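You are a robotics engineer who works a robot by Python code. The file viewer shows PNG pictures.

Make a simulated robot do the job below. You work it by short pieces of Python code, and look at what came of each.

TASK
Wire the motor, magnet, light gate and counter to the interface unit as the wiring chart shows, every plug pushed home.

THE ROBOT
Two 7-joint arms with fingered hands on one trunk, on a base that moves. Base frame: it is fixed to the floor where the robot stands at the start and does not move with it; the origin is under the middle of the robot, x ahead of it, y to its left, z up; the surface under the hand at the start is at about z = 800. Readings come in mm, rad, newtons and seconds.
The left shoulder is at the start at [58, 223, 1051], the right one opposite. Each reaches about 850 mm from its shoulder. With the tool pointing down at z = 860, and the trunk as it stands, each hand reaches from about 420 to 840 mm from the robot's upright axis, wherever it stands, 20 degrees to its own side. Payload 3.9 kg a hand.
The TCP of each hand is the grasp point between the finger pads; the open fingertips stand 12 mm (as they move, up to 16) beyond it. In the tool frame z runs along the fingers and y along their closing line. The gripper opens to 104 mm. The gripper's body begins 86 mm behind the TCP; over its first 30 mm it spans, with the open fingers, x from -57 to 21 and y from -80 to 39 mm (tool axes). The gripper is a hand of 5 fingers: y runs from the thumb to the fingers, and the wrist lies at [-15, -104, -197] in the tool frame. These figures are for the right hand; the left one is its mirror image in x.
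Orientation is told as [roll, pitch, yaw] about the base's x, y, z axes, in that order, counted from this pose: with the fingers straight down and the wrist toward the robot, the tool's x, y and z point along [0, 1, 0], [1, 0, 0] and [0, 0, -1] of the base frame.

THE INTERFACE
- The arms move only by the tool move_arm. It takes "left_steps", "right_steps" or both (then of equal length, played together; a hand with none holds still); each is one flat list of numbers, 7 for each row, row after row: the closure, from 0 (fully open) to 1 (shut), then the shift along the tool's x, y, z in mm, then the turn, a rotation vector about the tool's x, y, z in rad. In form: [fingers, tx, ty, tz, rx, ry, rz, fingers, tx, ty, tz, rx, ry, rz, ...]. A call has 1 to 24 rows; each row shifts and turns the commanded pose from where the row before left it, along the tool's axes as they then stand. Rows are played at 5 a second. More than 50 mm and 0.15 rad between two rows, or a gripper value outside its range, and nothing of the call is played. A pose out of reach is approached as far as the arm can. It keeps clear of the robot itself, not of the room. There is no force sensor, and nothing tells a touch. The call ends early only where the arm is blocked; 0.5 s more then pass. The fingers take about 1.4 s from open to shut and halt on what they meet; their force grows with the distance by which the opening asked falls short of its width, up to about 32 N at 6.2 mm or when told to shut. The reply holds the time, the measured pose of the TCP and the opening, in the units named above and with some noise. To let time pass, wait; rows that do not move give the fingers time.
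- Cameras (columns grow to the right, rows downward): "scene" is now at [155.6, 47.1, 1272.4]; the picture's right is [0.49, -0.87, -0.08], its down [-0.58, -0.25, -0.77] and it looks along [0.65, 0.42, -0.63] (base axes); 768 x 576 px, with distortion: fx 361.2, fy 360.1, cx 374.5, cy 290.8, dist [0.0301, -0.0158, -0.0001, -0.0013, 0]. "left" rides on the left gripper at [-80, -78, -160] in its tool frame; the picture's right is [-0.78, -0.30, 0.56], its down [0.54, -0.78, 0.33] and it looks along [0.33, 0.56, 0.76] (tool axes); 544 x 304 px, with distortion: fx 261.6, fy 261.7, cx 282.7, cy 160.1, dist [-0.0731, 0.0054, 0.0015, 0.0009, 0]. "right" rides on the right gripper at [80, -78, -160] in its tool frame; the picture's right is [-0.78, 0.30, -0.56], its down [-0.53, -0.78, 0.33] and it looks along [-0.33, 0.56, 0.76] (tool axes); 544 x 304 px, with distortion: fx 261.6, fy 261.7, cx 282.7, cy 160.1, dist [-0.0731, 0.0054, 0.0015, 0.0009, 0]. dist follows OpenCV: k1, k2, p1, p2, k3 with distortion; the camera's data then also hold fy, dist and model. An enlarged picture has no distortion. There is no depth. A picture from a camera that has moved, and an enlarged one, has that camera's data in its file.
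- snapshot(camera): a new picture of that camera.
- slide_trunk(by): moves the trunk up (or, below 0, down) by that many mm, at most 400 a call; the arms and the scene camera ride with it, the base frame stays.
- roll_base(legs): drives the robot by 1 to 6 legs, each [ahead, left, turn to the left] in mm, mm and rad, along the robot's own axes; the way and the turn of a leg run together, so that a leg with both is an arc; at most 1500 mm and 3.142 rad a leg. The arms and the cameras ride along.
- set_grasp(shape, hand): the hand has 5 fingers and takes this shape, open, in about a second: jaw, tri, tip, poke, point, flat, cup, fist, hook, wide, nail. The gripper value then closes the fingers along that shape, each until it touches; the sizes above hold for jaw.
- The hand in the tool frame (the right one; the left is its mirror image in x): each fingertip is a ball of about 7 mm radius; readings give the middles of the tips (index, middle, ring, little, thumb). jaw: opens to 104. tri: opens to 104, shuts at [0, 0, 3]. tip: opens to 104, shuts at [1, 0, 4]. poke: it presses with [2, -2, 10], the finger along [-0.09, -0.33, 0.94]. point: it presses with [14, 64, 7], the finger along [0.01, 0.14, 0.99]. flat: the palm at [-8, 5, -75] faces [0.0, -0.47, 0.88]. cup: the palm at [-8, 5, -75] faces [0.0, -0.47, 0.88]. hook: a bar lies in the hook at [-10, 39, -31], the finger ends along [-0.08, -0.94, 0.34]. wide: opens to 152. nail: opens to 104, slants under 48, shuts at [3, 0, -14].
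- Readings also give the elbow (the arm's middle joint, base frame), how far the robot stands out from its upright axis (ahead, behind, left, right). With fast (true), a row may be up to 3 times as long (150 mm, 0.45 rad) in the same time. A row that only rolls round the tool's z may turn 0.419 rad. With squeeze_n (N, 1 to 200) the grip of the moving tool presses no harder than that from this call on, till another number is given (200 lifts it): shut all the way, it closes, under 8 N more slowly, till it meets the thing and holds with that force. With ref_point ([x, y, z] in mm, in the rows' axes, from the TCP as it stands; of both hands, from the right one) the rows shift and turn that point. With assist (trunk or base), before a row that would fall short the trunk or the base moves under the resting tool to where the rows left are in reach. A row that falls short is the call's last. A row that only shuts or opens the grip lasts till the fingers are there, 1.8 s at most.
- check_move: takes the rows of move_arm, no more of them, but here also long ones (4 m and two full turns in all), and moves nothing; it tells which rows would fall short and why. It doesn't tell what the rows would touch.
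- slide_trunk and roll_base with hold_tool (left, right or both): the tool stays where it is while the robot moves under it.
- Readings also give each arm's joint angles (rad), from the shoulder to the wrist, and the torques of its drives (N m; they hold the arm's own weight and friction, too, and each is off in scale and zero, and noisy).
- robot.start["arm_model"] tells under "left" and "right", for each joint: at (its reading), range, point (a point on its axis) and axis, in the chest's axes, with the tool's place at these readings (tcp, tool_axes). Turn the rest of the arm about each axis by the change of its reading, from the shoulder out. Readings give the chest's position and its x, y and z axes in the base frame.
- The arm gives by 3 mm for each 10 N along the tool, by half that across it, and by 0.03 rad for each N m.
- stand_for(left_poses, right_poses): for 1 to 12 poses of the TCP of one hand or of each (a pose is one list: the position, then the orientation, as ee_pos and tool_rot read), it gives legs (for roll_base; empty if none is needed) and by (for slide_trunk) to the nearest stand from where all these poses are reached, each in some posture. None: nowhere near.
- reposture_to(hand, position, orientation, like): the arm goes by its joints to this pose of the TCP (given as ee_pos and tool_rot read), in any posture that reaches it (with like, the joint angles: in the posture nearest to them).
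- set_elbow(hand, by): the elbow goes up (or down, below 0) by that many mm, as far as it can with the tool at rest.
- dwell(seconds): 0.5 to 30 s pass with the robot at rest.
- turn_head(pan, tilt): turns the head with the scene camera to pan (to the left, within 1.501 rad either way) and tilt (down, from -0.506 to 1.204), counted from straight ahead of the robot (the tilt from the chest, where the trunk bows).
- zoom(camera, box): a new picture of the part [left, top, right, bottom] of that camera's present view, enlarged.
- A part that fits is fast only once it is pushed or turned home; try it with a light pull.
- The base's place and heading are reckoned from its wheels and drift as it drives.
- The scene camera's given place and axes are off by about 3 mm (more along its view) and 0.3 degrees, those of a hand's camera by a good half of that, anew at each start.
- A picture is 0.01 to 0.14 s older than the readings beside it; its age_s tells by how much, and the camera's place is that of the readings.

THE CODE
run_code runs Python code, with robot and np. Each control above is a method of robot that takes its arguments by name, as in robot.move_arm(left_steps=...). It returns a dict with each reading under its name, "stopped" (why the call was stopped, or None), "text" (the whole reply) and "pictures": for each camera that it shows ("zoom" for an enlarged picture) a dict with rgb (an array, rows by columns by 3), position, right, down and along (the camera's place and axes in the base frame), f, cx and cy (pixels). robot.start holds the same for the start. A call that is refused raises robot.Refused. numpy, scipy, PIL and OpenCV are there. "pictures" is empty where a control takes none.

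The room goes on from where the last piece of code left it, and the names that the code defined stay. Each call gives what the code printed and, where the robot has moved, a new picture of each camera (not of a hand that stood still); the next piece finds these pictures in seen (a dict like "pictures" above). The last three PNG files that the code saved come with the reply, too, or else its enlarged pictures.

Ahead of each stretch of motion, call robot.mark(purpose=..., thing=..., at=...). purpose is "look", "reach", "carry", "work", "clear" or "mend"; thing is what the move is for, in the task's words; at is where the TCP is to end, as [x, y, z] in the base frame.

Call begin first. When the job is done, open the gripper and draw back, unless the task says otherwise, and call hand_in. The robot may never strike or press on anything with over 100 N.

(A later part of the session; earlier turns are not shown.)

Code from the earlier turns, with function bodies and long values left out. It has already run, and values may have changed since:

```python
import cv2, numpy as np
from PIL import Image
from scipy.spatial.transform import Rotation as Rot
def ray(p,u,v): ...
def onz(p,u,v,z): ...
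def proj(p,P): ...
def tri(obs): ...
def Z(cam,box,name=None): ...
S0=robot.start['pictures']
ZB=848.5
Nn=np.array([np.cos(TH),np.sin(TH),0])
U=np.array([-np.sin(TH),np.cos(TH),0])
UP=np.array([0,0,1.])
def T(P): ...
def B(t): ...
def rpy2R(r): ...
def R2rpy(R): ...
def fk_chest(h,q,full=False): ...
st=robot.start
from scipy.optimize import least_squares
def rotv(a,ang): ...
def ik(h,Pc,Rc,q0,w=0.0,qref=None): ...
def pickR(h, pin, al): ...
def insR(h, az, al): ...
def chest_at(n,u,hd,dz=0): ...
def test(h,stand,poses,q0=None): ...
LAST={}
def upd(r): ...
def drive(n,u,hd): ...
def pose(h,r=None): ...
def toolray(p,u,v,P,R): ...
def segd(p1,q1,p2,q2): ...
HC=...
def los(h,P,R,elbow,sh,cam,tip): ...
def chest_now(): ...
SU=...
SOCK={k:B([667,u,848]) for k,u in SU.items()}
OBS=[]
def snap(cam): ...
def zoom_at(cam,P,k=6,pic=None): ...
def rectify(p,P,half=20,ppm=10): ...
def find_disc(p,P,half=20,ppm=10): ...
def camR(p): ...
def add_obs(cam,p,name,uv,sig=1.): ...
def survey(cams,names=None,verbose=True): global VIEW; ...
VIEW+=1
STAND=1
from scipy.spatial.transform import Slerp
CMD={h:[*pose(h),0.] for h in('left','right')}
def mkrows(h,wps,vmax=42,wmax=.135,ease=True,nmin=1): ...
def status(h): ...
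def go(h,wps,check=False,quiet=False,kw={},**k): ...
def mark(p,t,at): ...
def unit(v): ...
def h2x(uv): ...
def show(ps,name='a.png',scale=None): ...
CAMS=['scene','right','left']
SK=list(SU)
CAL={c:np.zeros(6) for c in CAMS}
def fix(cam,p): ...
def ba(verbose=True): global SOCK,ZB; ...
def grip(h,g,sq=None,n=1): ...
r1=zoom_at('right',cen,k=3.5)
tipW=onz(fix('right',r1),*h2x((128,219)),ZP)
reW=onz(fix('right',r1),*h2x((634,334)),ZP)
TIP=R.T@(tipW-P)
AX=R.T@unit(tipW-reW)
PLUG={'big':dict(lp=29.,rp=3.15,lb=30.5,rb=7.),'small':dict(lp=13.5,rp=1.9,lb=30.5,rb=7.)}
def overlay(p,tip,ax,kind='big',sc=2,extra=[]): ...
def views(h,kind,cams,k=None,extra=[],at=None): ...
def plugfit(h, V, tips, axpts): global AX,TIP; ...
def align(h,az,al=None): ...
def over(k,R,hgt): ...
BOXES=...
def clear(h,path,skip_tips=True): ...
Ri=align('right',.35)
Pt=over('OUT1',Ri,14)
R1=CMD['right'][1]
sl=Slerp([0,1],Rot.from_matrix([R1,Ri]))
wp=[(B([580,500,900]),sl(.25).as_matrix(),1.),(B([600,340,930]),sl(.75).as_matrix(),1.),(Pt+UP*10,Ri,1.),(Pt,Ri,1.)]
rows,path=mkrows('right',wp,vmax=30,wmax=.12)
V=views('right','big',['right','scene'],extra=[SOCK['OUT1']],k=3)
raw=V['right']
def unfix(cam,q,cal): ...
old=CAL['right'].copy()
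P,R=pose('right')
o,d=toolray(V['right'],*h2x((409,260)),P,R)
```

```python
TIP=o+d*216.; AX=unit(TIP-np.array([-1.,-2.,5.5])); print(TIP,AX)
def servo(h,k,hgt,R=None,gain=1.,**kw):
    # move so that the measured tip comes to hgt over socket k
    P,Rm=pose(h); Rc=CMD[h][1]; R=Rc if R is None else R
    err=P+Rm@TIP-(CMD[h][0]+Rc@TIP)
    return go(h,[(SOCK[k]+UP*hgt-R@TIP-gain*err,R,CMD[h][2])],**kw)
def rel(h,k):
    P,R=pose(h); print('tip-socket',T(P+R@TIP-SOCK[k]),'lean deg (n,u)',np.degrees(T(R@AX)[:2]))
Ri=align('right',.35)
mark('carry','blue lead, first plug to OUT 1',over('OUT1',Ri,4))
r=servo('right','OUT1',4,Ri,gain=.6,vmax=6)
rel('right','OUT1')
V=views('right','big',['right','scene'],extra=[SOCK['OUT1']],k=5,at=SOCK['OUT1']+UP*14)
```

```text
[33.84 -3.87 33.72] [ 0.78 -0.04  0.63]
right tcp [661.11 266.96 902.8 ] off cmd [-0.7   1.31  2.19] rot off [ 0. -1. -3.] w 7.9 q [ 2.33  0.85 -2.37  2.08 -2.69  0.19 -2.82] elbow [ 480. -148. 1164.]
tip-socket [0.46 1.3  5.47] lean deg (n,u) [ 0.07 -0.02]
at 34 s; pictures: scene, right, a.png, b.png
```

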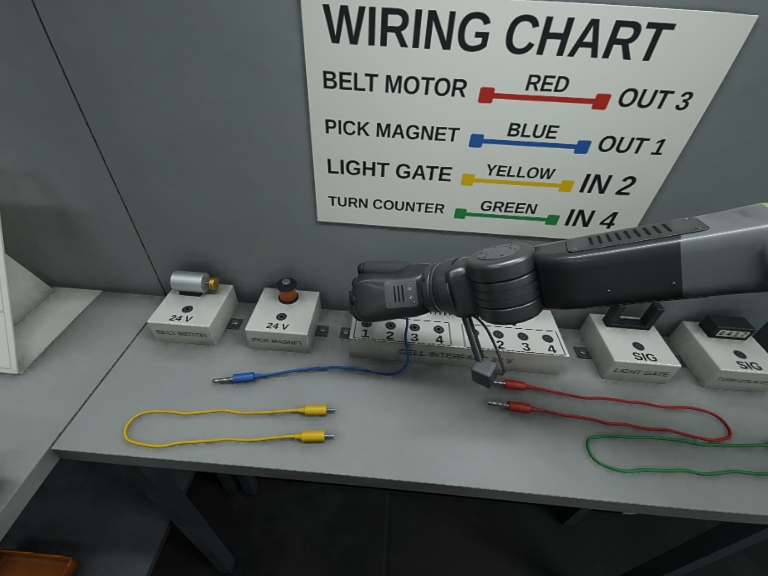

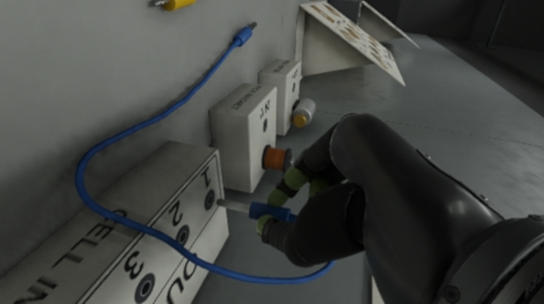

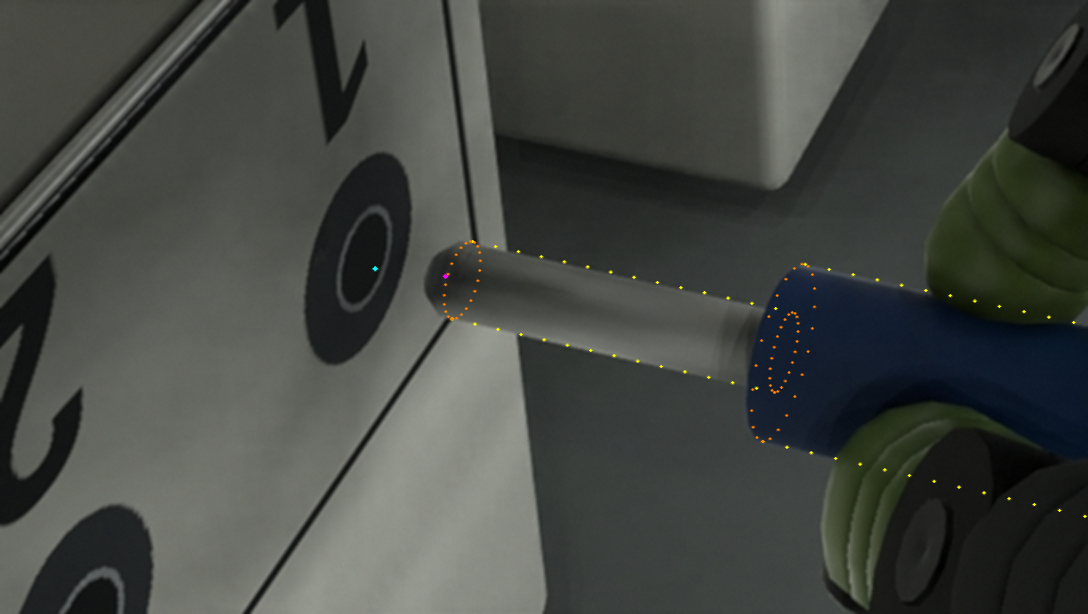

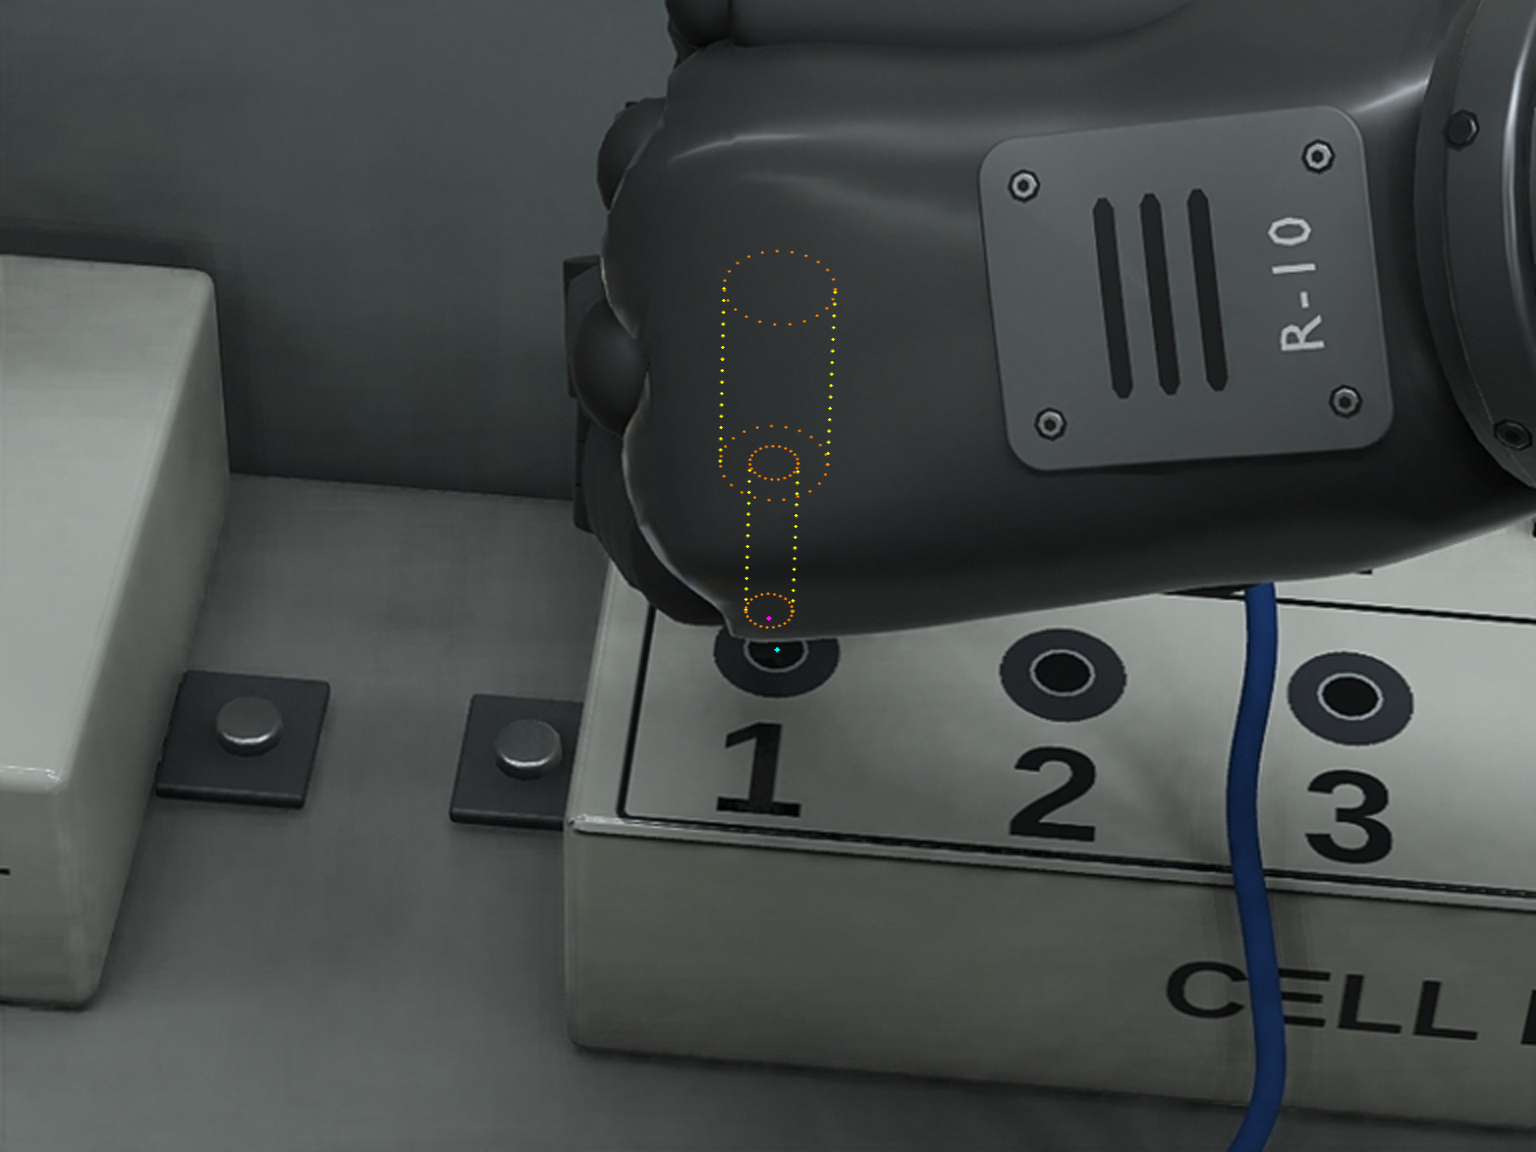

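```python
from scipy.sparse import lil_matrix
VOFF={}
def ba(verbose=True,ref=1):
    global SOCK,ZB
    stands=sorted({o['stand'] for o in OBS}); oth=[s_ for s_ in stands if s_!=ref]
    vs=sorted({(o['view'],o['cam']) for o in OBS}); nb=33+6*len(oth)
    ci=np.array([CAMS.index(o['cam']) for o in OBS]); ki=np.array([SK.index(o['name']) for o in OBS]); si=np.array([stands.index(o['stand']) for o in OBS]); vi=np.array([vs.index((o['view'],o['cam'])) for o in OBS])
    POS=np.array([o['pos'] for o in OBS]);RR=np.array([o['R'] for o in OBS]);XY=np.array([o['xy'] for o in OBS]);SG=np.array([o['sig'] for o in OBS])
    vp=np.array([[.25,.25,.25,.5,.5,.5] if c=='scene' else [.4,.4,.4,1.2,1.2,1.2] for v,c in vs]); c0=B([666,150,848])
    def socks(x):
        n0,sl,z=x[18:21]; us=x[21:33]; P=np.outer(n0+sl*1e-3*(us-150),Nn)+np.outer(us,U)+z*UP; out=[]
        for s_ in stands:
            t=np.zeros(6) if s_==ref else x[33+6*oth.index(s_):39+6*oth.index(s_)]
            out.append(c0+Rot.from_rotvec(t[3:]*1e-3).apply(P-c0)+t[:3])
        return np.array(out)
    def res(x,parts=False):
        cal=x[:18].reshape(3,6)[ci]+x[nb:].reshape(-1,6)[vi]
        v=np.einsum('nji,nj->ni',RR,socks(x)[si,ki]-POS)-cal[:,:3]; v=Rot.from_rotvec(-cal[:,3:]*1e-3).apply(v)
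        e=v[:,:2]-XY*v[:,2:]
        if parts: return e
        u_=x[21:33]
        pr=[x[0:6]/[2.5,2.5,4,4,4,4],x[6:12]/[1.5,1.5,2.2,2.3,2.3,2.3],x[12:18]/[1.5,1.5,2.2,2.3,2.3,2.3],(u_-np.array(list(SU.values())))/50,(x[nb:].reshape(-1,6)/vp).ravel(),(x[33:nb].reshape(-1,6)/[20,20,.3,.3,.3,30]).ravel()]
        return np.r_[(e/(np.hypot(.05,.0002*v[:,2:])*SG[:,None])).ravel(),np.concatenate(pr)]
    x0=np.r_[np.zeros(18),666,0,849,list(SU.values()),np.zeros(6*len(oth)+6*len(vs))]
    f=least_squares(res,x0,loss='soft_l1',f_scale=2.,max_nfev=40); x=f.x; sd=np.sqrt(np.diag(np.linalg.inv(f.jac.T@f.jac)))
    sc=np.array([1,1,1,1e-3,1e-3,1e-3])
    for i,c in enumerate(CAMS): CAL[c]=x[6*i:6*i+6]*sc
    for i,v in enumerate(vs): VOFF[v]=x[nb+6*i:nb+6*i+6]*sc
    if STAND in stands: SOCK=dict(zip(SK,socks(x)[stands.index(STAND)]))
    ZB=x[20]; e=res(x,True)
    if verbose:
        for i,c in enumerate(CAMS): print(c,x[6*i:6*i+6],'sd',sd[6*i:6*i+6])
        print('row',x[18:21],sd[18:21],'u',x[21:33])
    for i,v in list(enumerate(vs))[-(5 if verbose else 2):]: print(v,(vi==i).sum(),'off',x[nb+6*i:nb+6*i+6],'maxres',np.abs(e[vi==i]).max().round(2))
def fix(cam,p,local=False):
    q=dict(p); R=camR(p); c=CAL[cam]+(VOFF.get((VIEW,cam),0) if local else 0); q['position']=np.array(p['position'])+R@c[:3]; R2=R@Rot.from_rotvec(c[3:]).as_matrix()
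    q['right'],q['down'],q['along']=R2.T; return q
survey(['right'],['MAG','OUT1','OUT2','OUT3','OUT4','MOT'])
ba()
pz=zoom_at('right',SOCK['OUT1']+UP*25,k=3.6); pc=fix('right',pz)
print(T(fix('right',pz,True)['position']-pc['position']), proj(pc,SOCK['OUT1'])*2,proj(fix('right',pz,True),SOCK['OUT1'])*2)
Image.fromarray(cv2.resize(np.clip(pz['rgb']*1.6,0,255).astype('u1'),None,fx=3,fy=3,interpolation=cv2.INTER_CUBIC)).save('a.png')
```

```text
right MAG [662.93 396.92 849.7 ] 8.2 90 0.05
right OUT1 [661.84 261.88 849.7 ] 8.29 75 0.05
right OUT3 [661.12 186.78 849.7 ] 8.25 73 0.04
scene [ 0.36 -0.23 -6.56 -0.91 -3.08  1.28] sd [0.86 1.34 0.93 2.13 1.35 1.  ]
right [ 1.76 -0.37 -2.89 -0.89 -0.22 -0.51] sd [0.5  0.4  0.68 1.13 0.96 1.02]
left [ 1.41  0.69  2.18 -0.86  1.41  1.4 ] sd [1.1  1.03 1.04 1.89 2.01 1.42]
row [665.01   8.93 848.64] [0.5  1.2  0.61] u [ 559.96  405.22  265.34  226.39  187.41  148.5    92.6    53.62   14.77  -24.2  -164.18 -318.99]
(4, 'scene') 2 off [ 0.02  0.02 -0.02 -0.07  0.09  0.01] maxres 0.01
(5, 'right') 2 off [-0.16  0.1  -0.17 -0.14 -0.15  0.04] maxres 0.01
(6, 'right') 2 off [ 0.29  0.08 -0.   -0.42  0.65 -0.57] maxres 0.02
(7, 'right') 4 off [-0.53 -0.27 -0.16  1.02 -1.34  0.02] maxres 0.03
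(8, 'right') 3 off [ 0.2   0.22  0.67 -1.01 -0.18 -0.47] maxres 0.04
[0.55 0.47 0.1 ] [332.39 250.89] [329.26 247.74]
at 34 s; pictures: a.png
```

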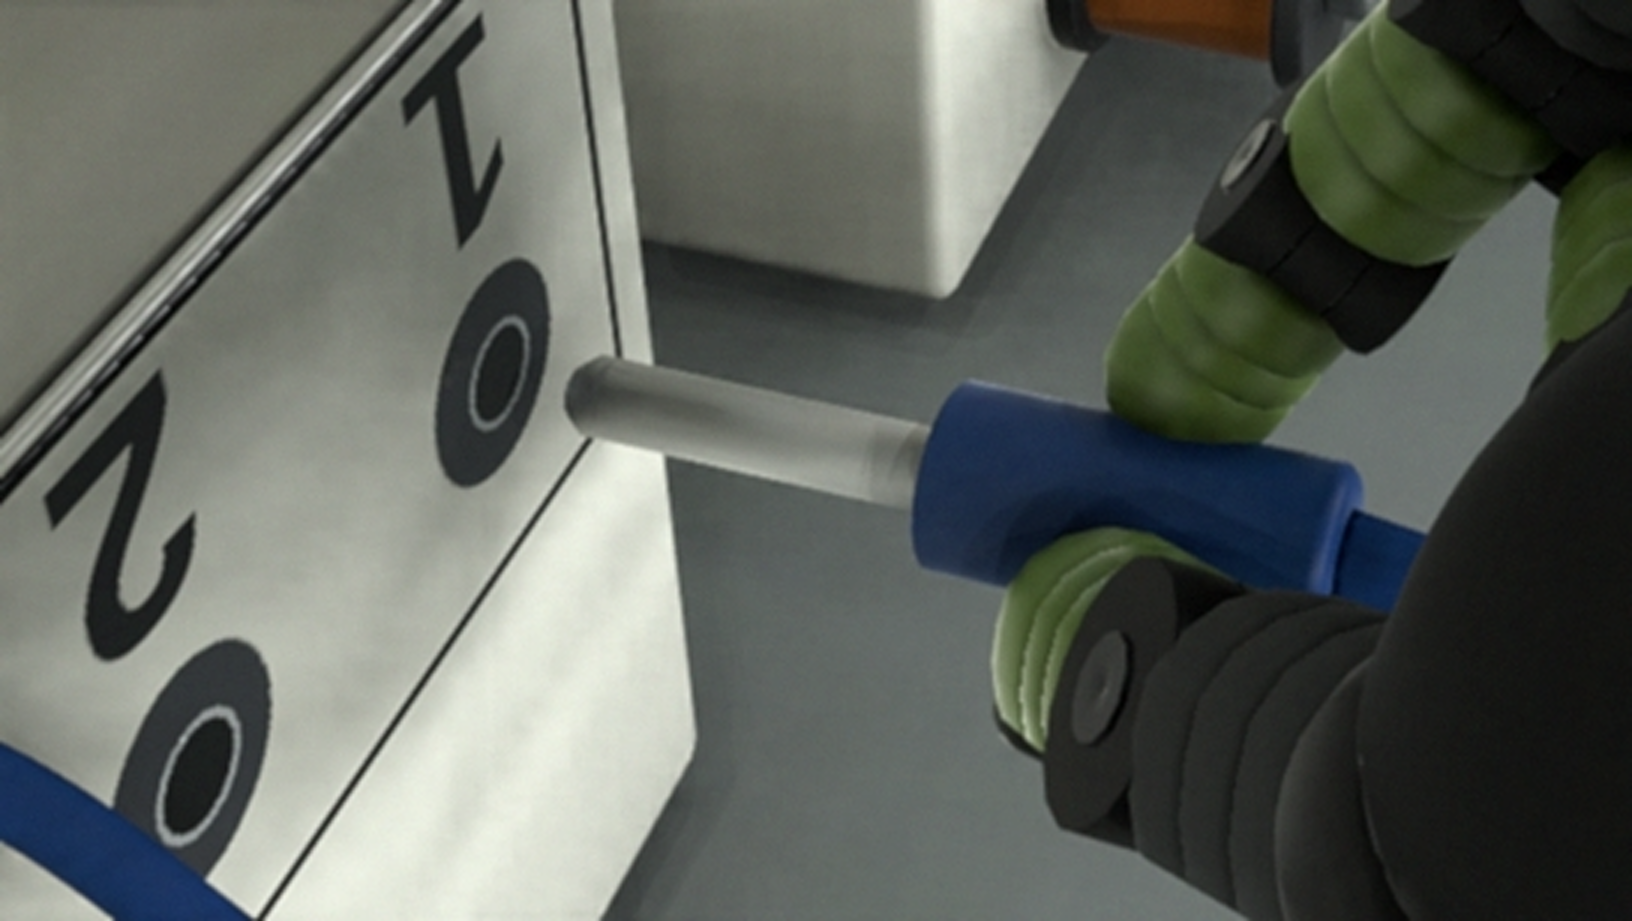

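```python
def silh(p,tip,ax,m,side):
    v=unit(tip-ax*m['lp']-p['position']); a=unit(np.cross(ax,v)); a=a*np.sign(a@side); b=np.cross(ax,a); b=b*np.sign(-b@v)   # a: index side, b: toward camera
    pts=[];nr=[];tag=[]
    def add(q,n,t): pts.append(q);nr.append(n);tag.append(t)
    for sg in (1,-1):
        for s_ in np.linspace(3,m['lp']-4,8): add(tip-ax*s_+sg*a*m['rp'],sg*a,0)
        for s_ in np.linspace(1.5,5,5): add(tip-ax*(m['lp']+s_)+sg*a*m['rb'],sg*a,1)
    for s_ in np.linspace(1.8,4,4): add(tip-ax*(m['lp']+m['lb']-s_)+a*m['rb'],a,2)
    w=np.sign(ax@v)
    for t in np.linspace(-.5,.5,5): add(tip+m['rp']*.55*(w*b*np.cos(t)+a*np.sin(t)),ax,3)
    for t in np.linspace(-.9,.9,7): add(tip-ax*m['lp']+(m['rb']-.6)*(w*b*np.cos(t)+a*np.sin(t)),ax,4)
    for t in np.linspace(.75,1.1,4): add(tip-ax*(m['lp']+m['lb'])+(m['rb']-.6)*(-w*b*np.cos(t)+a*np.sin(t)),-ax,5)
    pts=np.array(pts); uv=np.array([proj(p,q) for q in pts]); n=np.array([proj(p,q+.1*k) for q,k in zip(pts,nr)])-uv
    return uv,n/np.linalg.norm(n,axis=1)[:,None],np.array(tag)
def edges(p,uv,n,rng):
    im=cv2.GaussianBlur(p['rgb'].astype('f4'),(0,0),.8); ts=np.arange(-rng-1,rng+1.01,.25); t2=np.c_[-n[:,1],n[:,0]]; pr=0
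    for k in(-1,0,1):
        Q=uv[:,None]+ts[None,:,None]*n[:,None]+k*t2[:,None]; pr=pr+cv2.remap(im,Q[...,0].astype('f4'),Q[...,1].astype('f4'),cv2.INTER_LINEAR)/3
    g=np.linalg.norm(pr[:,4:]-pr[:,:-4],axis=2); tt=ts[2:-2]; out=[];ok=[]
    for row in g:
        pk=[j for j in range(2,len(row)-2) if row[j]>=row[j-1] and row[j]>row[j+1] and row[j]>max(5,.22*row.max())]
        if not pk: out.append(0);ok.append(False);continue
        j=pk[-1] if rng<=2.5 else min(pk,key=lambda j:abs(tt[j])); ww=row[j-2:j+3]-row[j-2:j+3].min()+1e-6; out.append((tt[j-2:j+3]*ww).sum()/ww.sum()); ok.append(True)
    return uv+np.array(out)[:,None]*n,np.array(ok)
def fitplug(p,tip,ax,m,side,prior,free=[],rngs=(6,4,2.5,2.5),skip=()):
    m=dict(m); tip=np.array(tip); ax=unit(ax)
    for rng in rngs:
        uv,n,tag=silh(p,tip,ax,m,side); E,ok=edges(p,uv,n,rng); ok&=~np.isin(tag,skip)
        e1=unit(np.cross(ax,side)); e2=np.cross(ax,e1)
        def un(x):
            mm=dict(m)
            for i,k in enumerate(free): mm[k]=m[k]+x[5+i]
            return tip+x[:3],unit(ax+(x[3]*e1+x[4]*e2)/50),mm
        def res(x):
            t,a,mm=un(x); u2,_,_=silh(p,t,a,mm,side); return np.r_[((u2-E)*n).sum(1)[ok]/.6,prior(t,a)]
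        f=least_squares(res,np.zeros(5+len(free)),loss='soft_l1'); tip,ax,m=un(f.x)
    rr=f.fun[:ok.sum()]*.6
    return tip,ax,m,{int(t):(int((tag[ok]==t).sum()),round(float(np.median(rr[tag[ok]==t])),2)) for t in set(tag[ok])},E[ok]
pt=fix('right',r1)
t_,a_,m_,info,E=fitplug(pt,tipW,unit(tipW-reW),PLUG['big'],Nn,lambda t,a:[(t[2]-809.4)/.02,a[2]*1000],free=['lp','rp','lb','rb'])
print(T(t_),m_,info); PLUG['big']={k:float(v) for k,v in m_.items()}
def draw(p,tip,ax,kind,E,extra=[],name='a.png',gain=1.4):
    q=dict(p); q['rgb']=np.clip(p['rgb']*gain,0,255).astype('u1'); im=overlay(q,tip,ax,kind,extra=extra)
    for e in E: cv2.circle(im,tuple(np.round(((e+.5)*2-.5)*16).astype(int)),20,(255,0,0),-1,cv2.LINE_AA,4)
    Image.fromarray(im).save(name)
draw(pt,t_,a_,'big',E,name='b.png')
def inhand(h,kind,k=None,sd=1.5,local=True,name='a.png',skip=(),rngs=(8,5,2.5,2.5)):
    global TIP,AX
    P,R=pose(h); raw=zoom_at(h,P+R@(TIP-AX*(22 if kind=='big' else 14)),k=3.6 if kind=='big' else 4.4); p=fix(h,raw)
    ft=np.array(LAST[h+'_fingertips']); g=P+R@((ft[0]+ft[4])/2); y=R[:,1]
    def prior(t,a):
        d=g-t; d=d-a*(d@a); return [d@y/.7,d@unit(np.cross(a,y))/sd]
    t,a,_,info,E=fitplug(p,P+R@TIP,R@AX,PLUG[kind],y,prior,skip=skip,rngs=rngs)
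    TIP=R.T@(t-P); AX=R.T@a; gl=R.T@(g-P)
    print('TIP',TIP,'slant',np.degrees(np.arctan2(AX[2],abs(AX[0]))).round(1),'side',np.degrees(np.arcsin(AX[1])).round(1),'tip to pinch',((TIP-gl)@AX).round(1),'axis off pinch',TIP-AX*((TIP-gl)@AX)-gl,info)
    ex=[]
    if k:
        pl=fix(h,raw,True); M=camR(pl)@camR(p).T; tl=pl['position']+M@(t-p['position'])
        global DELTA; DELTA=tl-t
        print('tip-socket (local)',T(tl-SOCK[k]),'lean',np.degrees(T(a)[:2]),'delta',T(DELTA))
        ex=[p['position']+M.T@(Q-pl['position']) for Q in (SOCK[k],np.r_[tl[:2],SOCK[k][2]])]
    draw(p,t,a,kind,E,extra=ex,name=name)
inhand('right','big','OUT1')
```

```text
[577.73 596.48 809.4 ] {'lp': np.float64(29.366238487867125), 'rp': np.float64(3.02748178398497), 'lb': np.float64(29.55926616030293), 'rb': np.float64(6.87033227529931)} {0: (15, -0.05), 1: (10, 0.3), 2: (4, -0.35), 3: (5, -0.04), 4: (7, -0.1), 5: (4, -0.09)}
TIP [34.61 -4.57 33.92] slant 40.0 side -1.9 tip to pinch 45.4 axis off pinch [-0.91 -0.29  1.07] {0: (16, -0.21), 1: (10, 0.34), 2: (4, 0.26), 3: (5, 0.03), 4: (7, -0.06), 5: (4, 0.02)}
tip-socket (local) [1.01 1.07 5.9 ] lean [0.8  0.81] delta [0.72 0.31 0.12]
at 34 s; pictures: b.png, a.png
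```

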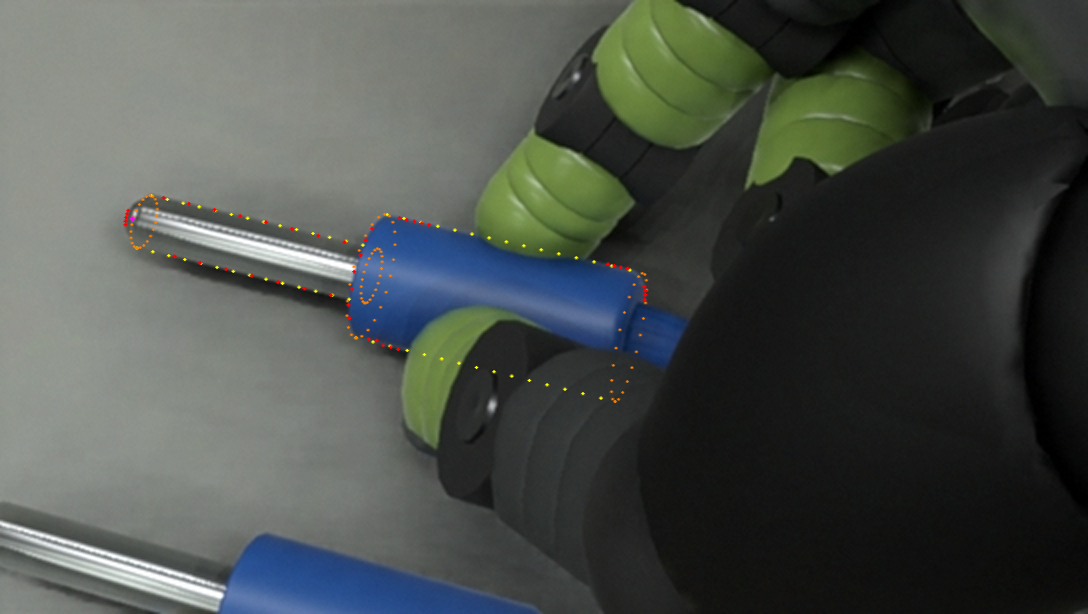

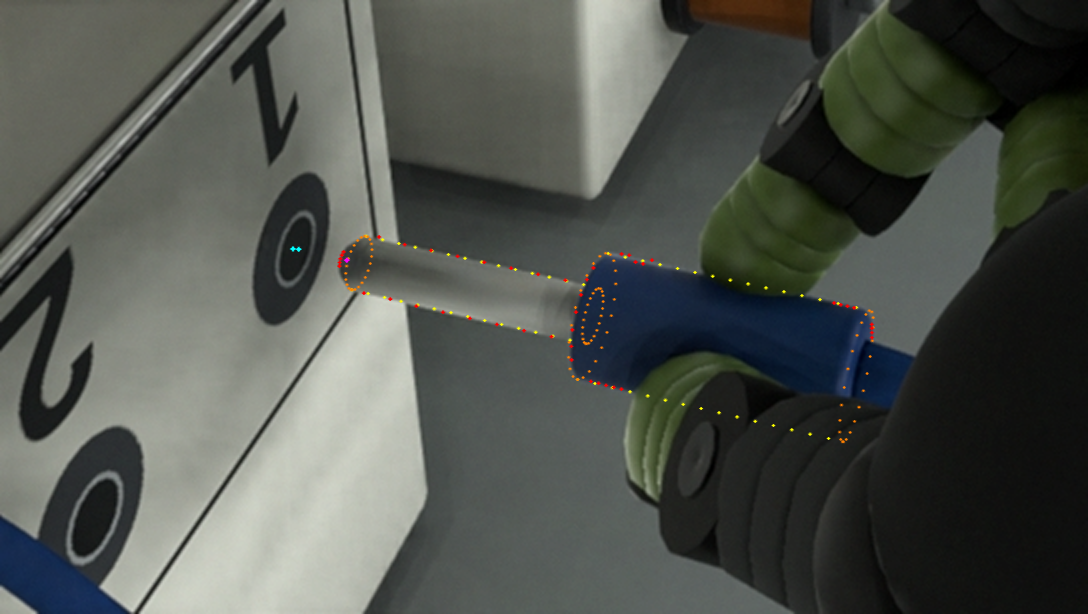

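```python
def nudge(h,dn,du,dz,steps=None,**kw):
    P,R,g=CMD[h]
    if steps: wp=[(P+B([dn,du,dz*steps]),R,g),(P+B([dn,du,dz]),R,g)]
    else: wp=[(P+B([dn,du,dz]),R,g)]
    return go(h,wp,**kw)
mark('work','blue lead, first plug into OUT 1',over('OUT1',CMD['right'][1],-29))
r=nudge('right',-.9,-1.0,-11,steps=.25,vmax=3,ease=False)
print(LAST['right_joint torques'],LAST['right_fingertips'])
V=views('right','big',['right','scene'],extra=[SOCK['OUT1']],k=3.6,at=SOCK['OUT1']+UP*20)
```

```text
right tcp [661.87 266.2  890.4 ] off cmd [0.97 1.55 0.79] rot off [ 0. -1. -3.] w 7.9 q [ 2.28  0.87 -2.34  2.08 -2.72  0.2  -2.82] elbow [ 488. -149. 1152.]
[11.15, -3.53, 6.94, -1.68, -0.38, -0.07, -0.12] [[1.5, 9.2, 3.4], [-8.6, -3.1, -59.0], [-24.9, -3.2, -65.3], [-37.8, -5.2, -70.6], [0.8, -13.3, 3.2]]
at 35 s; pictures: scene, right, a.png, b.png
```

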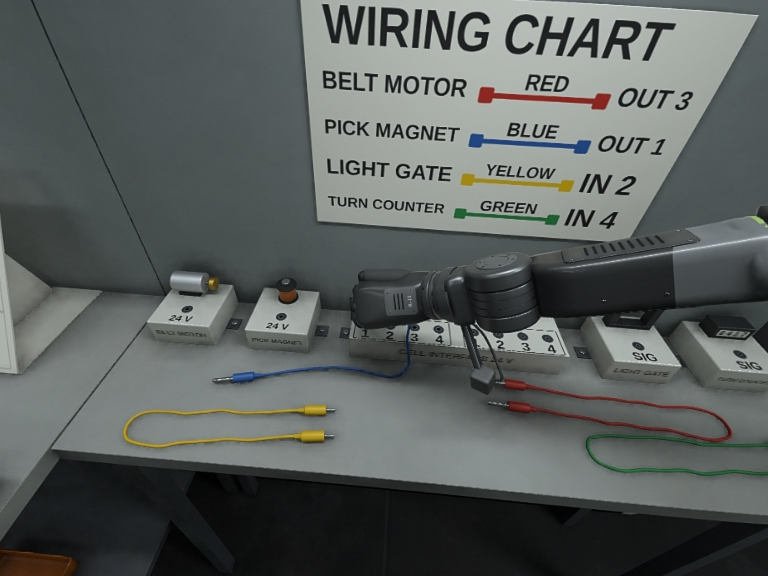

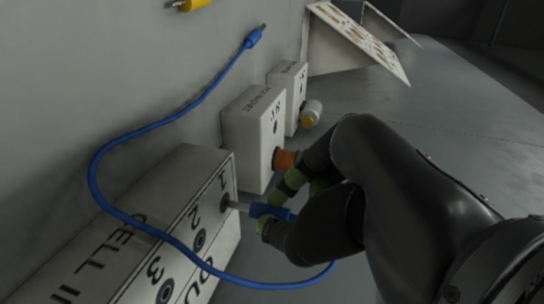

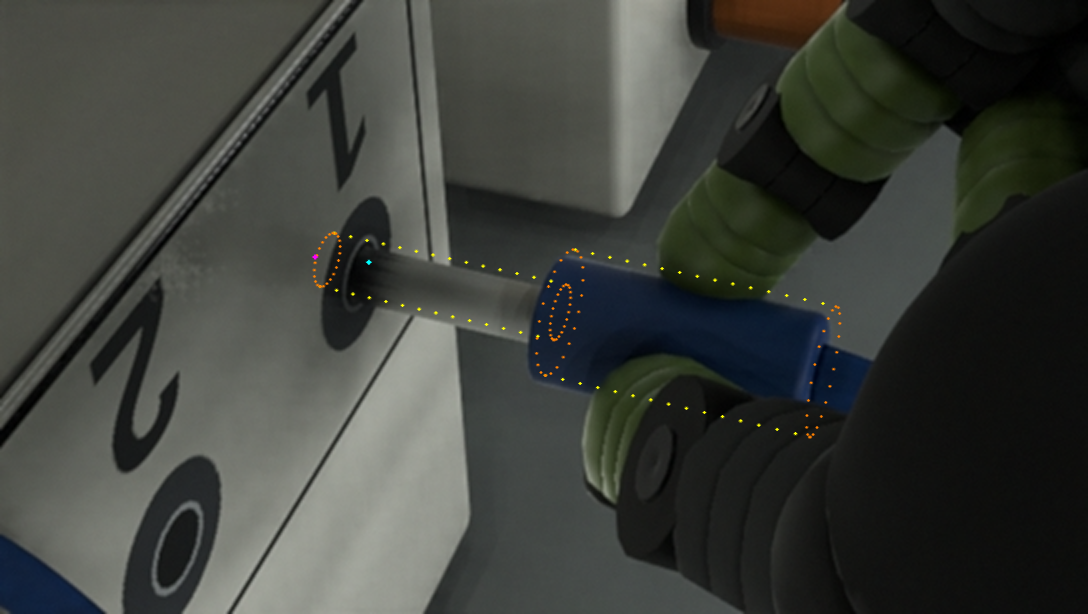

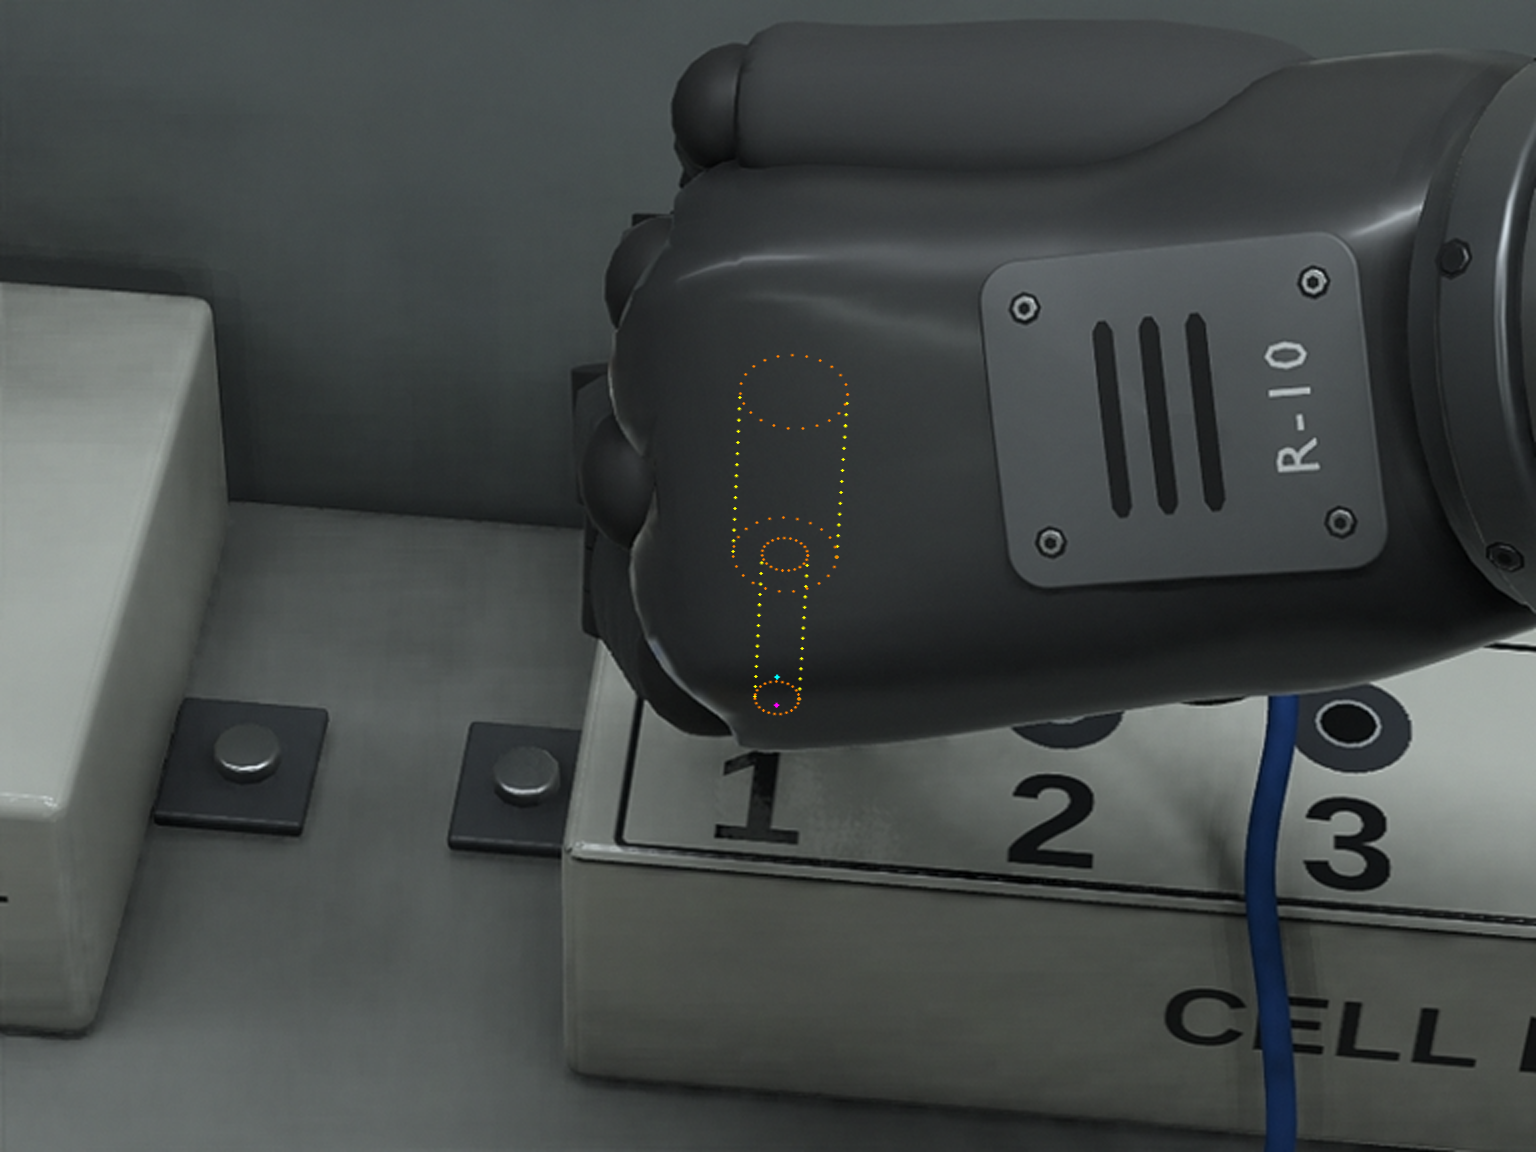

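```python
r=nudge('right',0,0,-23.5,vmax=4,ease=False)
print(LAST['right_joint torques'],LAST['right_fingertips'])
def look(h,k,zk=4,name='a.png',gain=1.5,dz=14):
    p=zoom_at(h,SOCK[k]+UP*dz,k=zk); show([np.clip(p['rgb']*gain,0,255).astype('u1')],name); return p
p=look('right','OUT1')
```

```text
right tcp [654.07 264.2  870.8 ] off cmd [-6.84 -0.46  4.69] rot off [ 1. -2.  0.] w 5.6 q [ 2.17  0.89 -2.28  2.09 -2.78  0.24 -2.83] elbow [ 493. -153. 1128.]
[10.48, -2.87, 5.53, -4.39, -0.59, 1.09, -0.24] [[1.9, 1.3, 0.6], [-8.6, -3.1, -59.0], [-24.9, -3.2, -65.3], [-37.8, -5.2, -70.6], [0.1, -7.0, 1.2]]
at 36 s; pictures: scene, right, a.png
```

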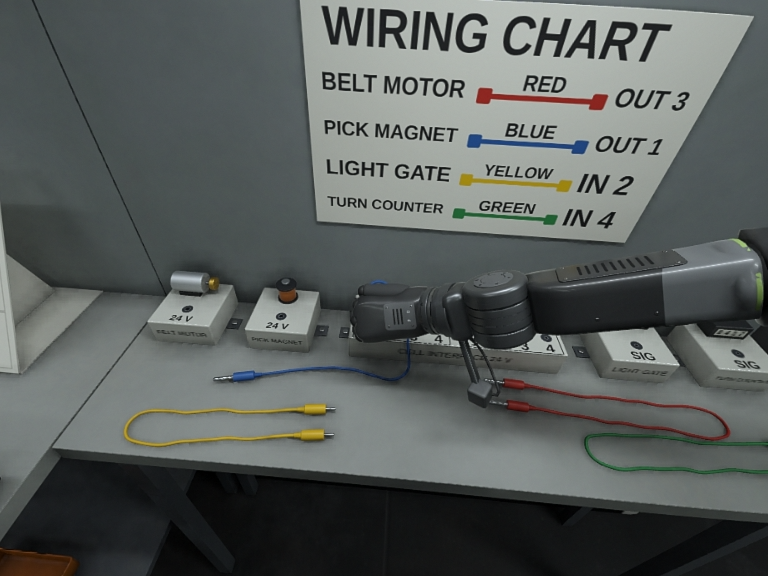

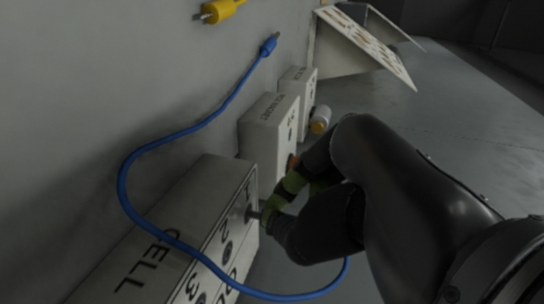

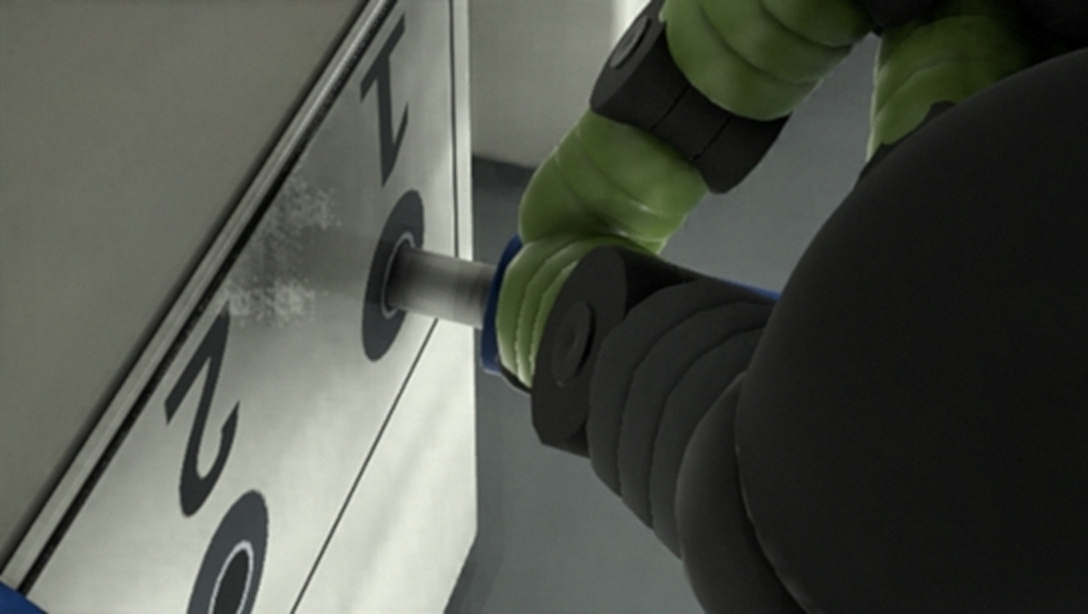

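```python
mark('mend','blue lead, first plug',CMD['right'][0]+UP*12)
r=grip('right',.77)
status('right')
r=nudge('right',0,0,12,vmax=6)
print(LAST['right_joint torques'],LAST['right_fingertips'])
p=look('right','OUT1',zk=3.2,dz=28)
```

```text
right tcp [659.89 265.63 866.8 ] off cmd [-1.01  0.98  0.69] rot off [-3. -2. -4.] w 24.0 q [ 2.16  0.89 -2.28  2.07 -2.79  0.23 -2.83] elbow [ 492. -151. 1126.]
right tcp [661.79 264.72 879.  ] off cmd [0.88 0.06 0.89] rot off [-3. -2. -4.] w 23.9 q [ 2.22  0.88 -2.31  2.08 -2.75  0.22 -2.83] elbow [ 490. -153. 1140.]
[11.76, -2.81, 6.61, -0.92, -0.37, -0.21, -0.07] [[0.6, 18.5, 3.6], [-7.6, -3.4, -47.5], [-25.6, -6.2, -56.1], [-36.7, -7.2, -62.2], [0.9, -20.1, 3.2]]
at 38 s; pictures: scene, right, a.png
```

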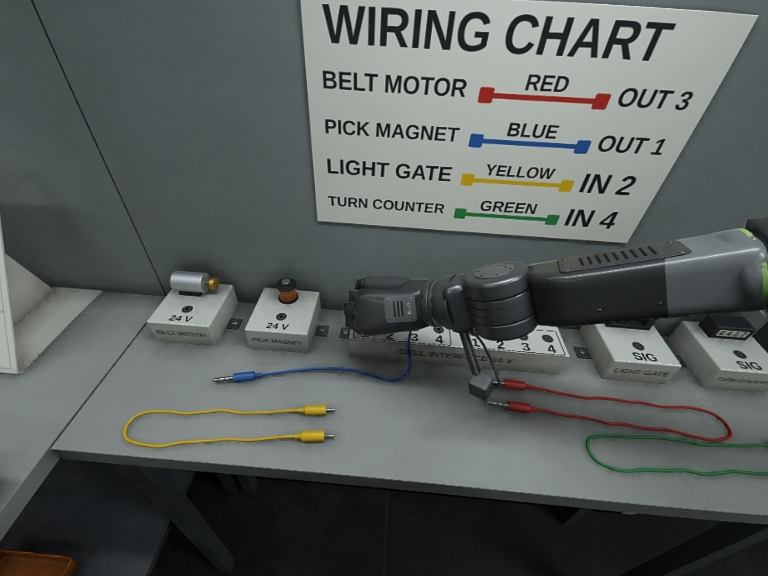

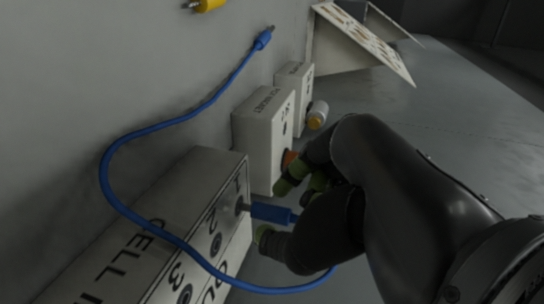

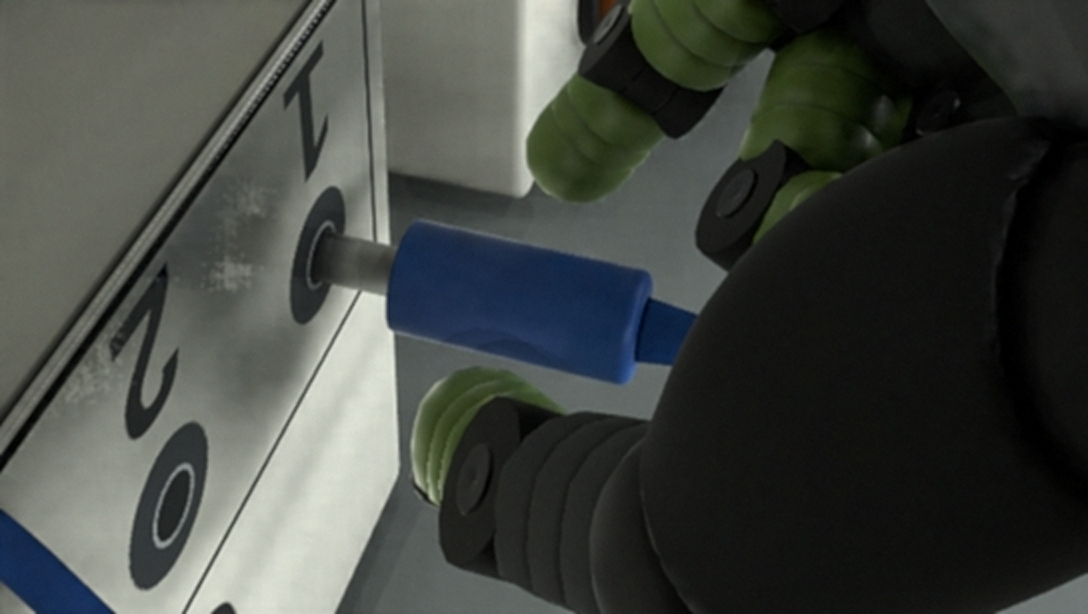

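```python
survey(['right'],['MAG','OUT1','OUT2','OUT3','MOT'],verbose=False); ba(False)
def campose(h,local=True):
    # hand pose from the hand camera's pose (less noisy), optionally tied to the sockets
    p=snap(h); Rc=camR(p); sg=1 if h=='right' else -1
    if h not in MOUNT:
        pp=S0[h]; P,R=pose(h,st); MOUNT[h]=(np.array([80.*sg,-78,-160]),R.T@camR(pp))
    t,Rm=MOUNT[h]; R=Rc@Rm.T; P=p['position']-R@t
    if local:
        a=fix(h,p); b=fix(h,p,True); M=camR(b)@camR(a).T; P=b['position']+M@(P-a['position']); R=M@R
    return P,R
MOUNT={}
P,R=campose('right'); print(T(P),T(pose('right')[0]))
ft=np.array(LAST['right_fingertips']); g=P+R@np.array([1,-2,3.4]); print('pinch rel socket',T(g-SOCK['OUT1']))
def force(h,tau0):
    C,CA=chest_now(); Pp,Rr,pts,axs=fk_chest(h,LAST[h+'_joint angles'],True)
    J=(np.cross(axs,Pp-pts)/1000)@CA.T; dt=np.array(LAST[h+'_joint torques'])-tau0; w=1/np.array([.6,.6,.4,.4,.1,.1,.1])
    return T(np.linalg.lstsq(J*w[:,None],dt*w,rcond=None)[0])
tau0=np.array(LAST['right_joint torques'])
sv=LAST['right_joint torques']; LAST['right_joint torques']=[10.48,-2.87,5.53,-4.39,-0.59,1.09,-0.24]; print('force at the slip',force('right',np.array([11.15,-3.53,6.94,-1.68,-0.38,-0.07,-0.12]))); LAST['right_joint torques']=sv
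```

```text
(8, 'right') 3 off [ 0.25  0.37  0.53 -1.07 -0.22 -0.7 ] maxres 0.03
(9, 'right') 5 off [-0.21 -0.3   0.39  0.31  0.01  0.45] maxres 0.06
[660.36 265.92 877.95] [661.79 264.72 879.  ]
pinch rel socket [-3.16 -0.38 26.18]
force at the slip [ 6.95  1.28 -4.  ]
at 38 s; pictures: 183_zoom.png, 184_zoom.png, 185_zoom.png
```

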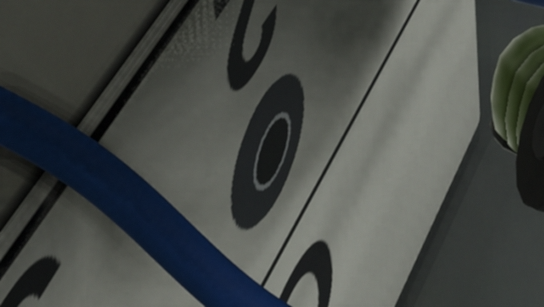

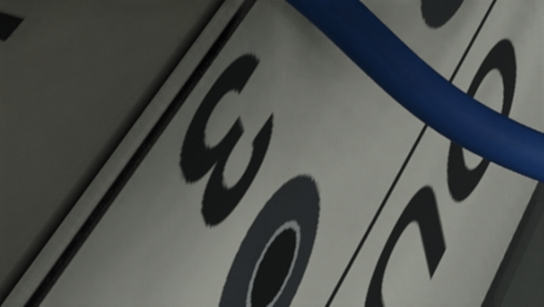

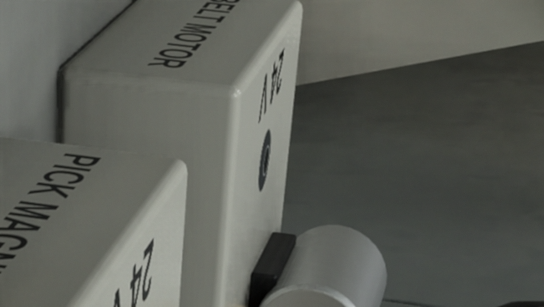

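```python
mark('mend','blue lead, first plug into OUT 1',CMD['right'][0]+B([4.6,.9,-6]))
r=nudge('right',4.6,.9,7,vmax=6)
r=grip('right',1.,200); status('right'); print(LAST['right_fingertips'])
tau0=np.array(LAST['right_joint torques'])
def gap(h,k,kind='big',name='a.png'):
    P,R=campose(h,False); ft=np.array(LAST[h+'_fingertips']); g=P+R@((ft[0]+ft[4])/2)
    print('pinch rel socket',T(g-SOCK[k]),'tips',ft[0],ft[4],'F',force(h,tau0))
    return look(h,k,zk=3.6,dz=22,name=name)
p=gap('right','OUT1',name='a.png')
r=nudge('right',0,0,-6,vmax=2,ease=False)
p=gap('right','OUT1',name='b.png')
```

```text
right tcp [666.34 266.48 886.8 ] off cmd [0.83 0.92 1.69] rot off [-3. -2. -4.] w 23.9 q [ 2.25  0.86 -2.33  2.06 -2.72  0.2  -2.83] elbow [ 488. -149. 1148.]
right tcp [666.3  266.38 886.6 ] off cmd [0.79 0.83 1.49] rot off [-3. -2. -4.] w 6.1 q [ 2.25  0.86 -2.33  2.06 -2.72  0.2  -2.83] elbow [ 488. -149. 1148.]
[[0.6, 9.1, 2.9], [-7.8, -4.5, -52.9], [-25.1, -6.5, -60.4], [-35.6, -8.6, -67.3], [0.6, -12.9, 1.6]]
pinch rel socket [ 0.92 -0.66 34.87] tips [0.6 9.1 2.9] [  0.6 -12.9   1.6] F [0. 0. 0.]
right tcp [665.91 268.29 885.  ] off cmd [0.41 2.73 5.89] rot off [ 6. -6. -2.] w 6.2 q [ 2.24  0.87 -2.31  2.06 -2.74  0.2  -2.83] elbow [ 488. -151. 1143.]
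pinch rel socket [ 2.08  1.53 33.99] tips [ 1.1 10.3  3.4] [ -1.2 -12.2   2.6] F [ 2.92  4.33 -9.44]
at 42 s; pictures: scene, right, a.png, b.png
```

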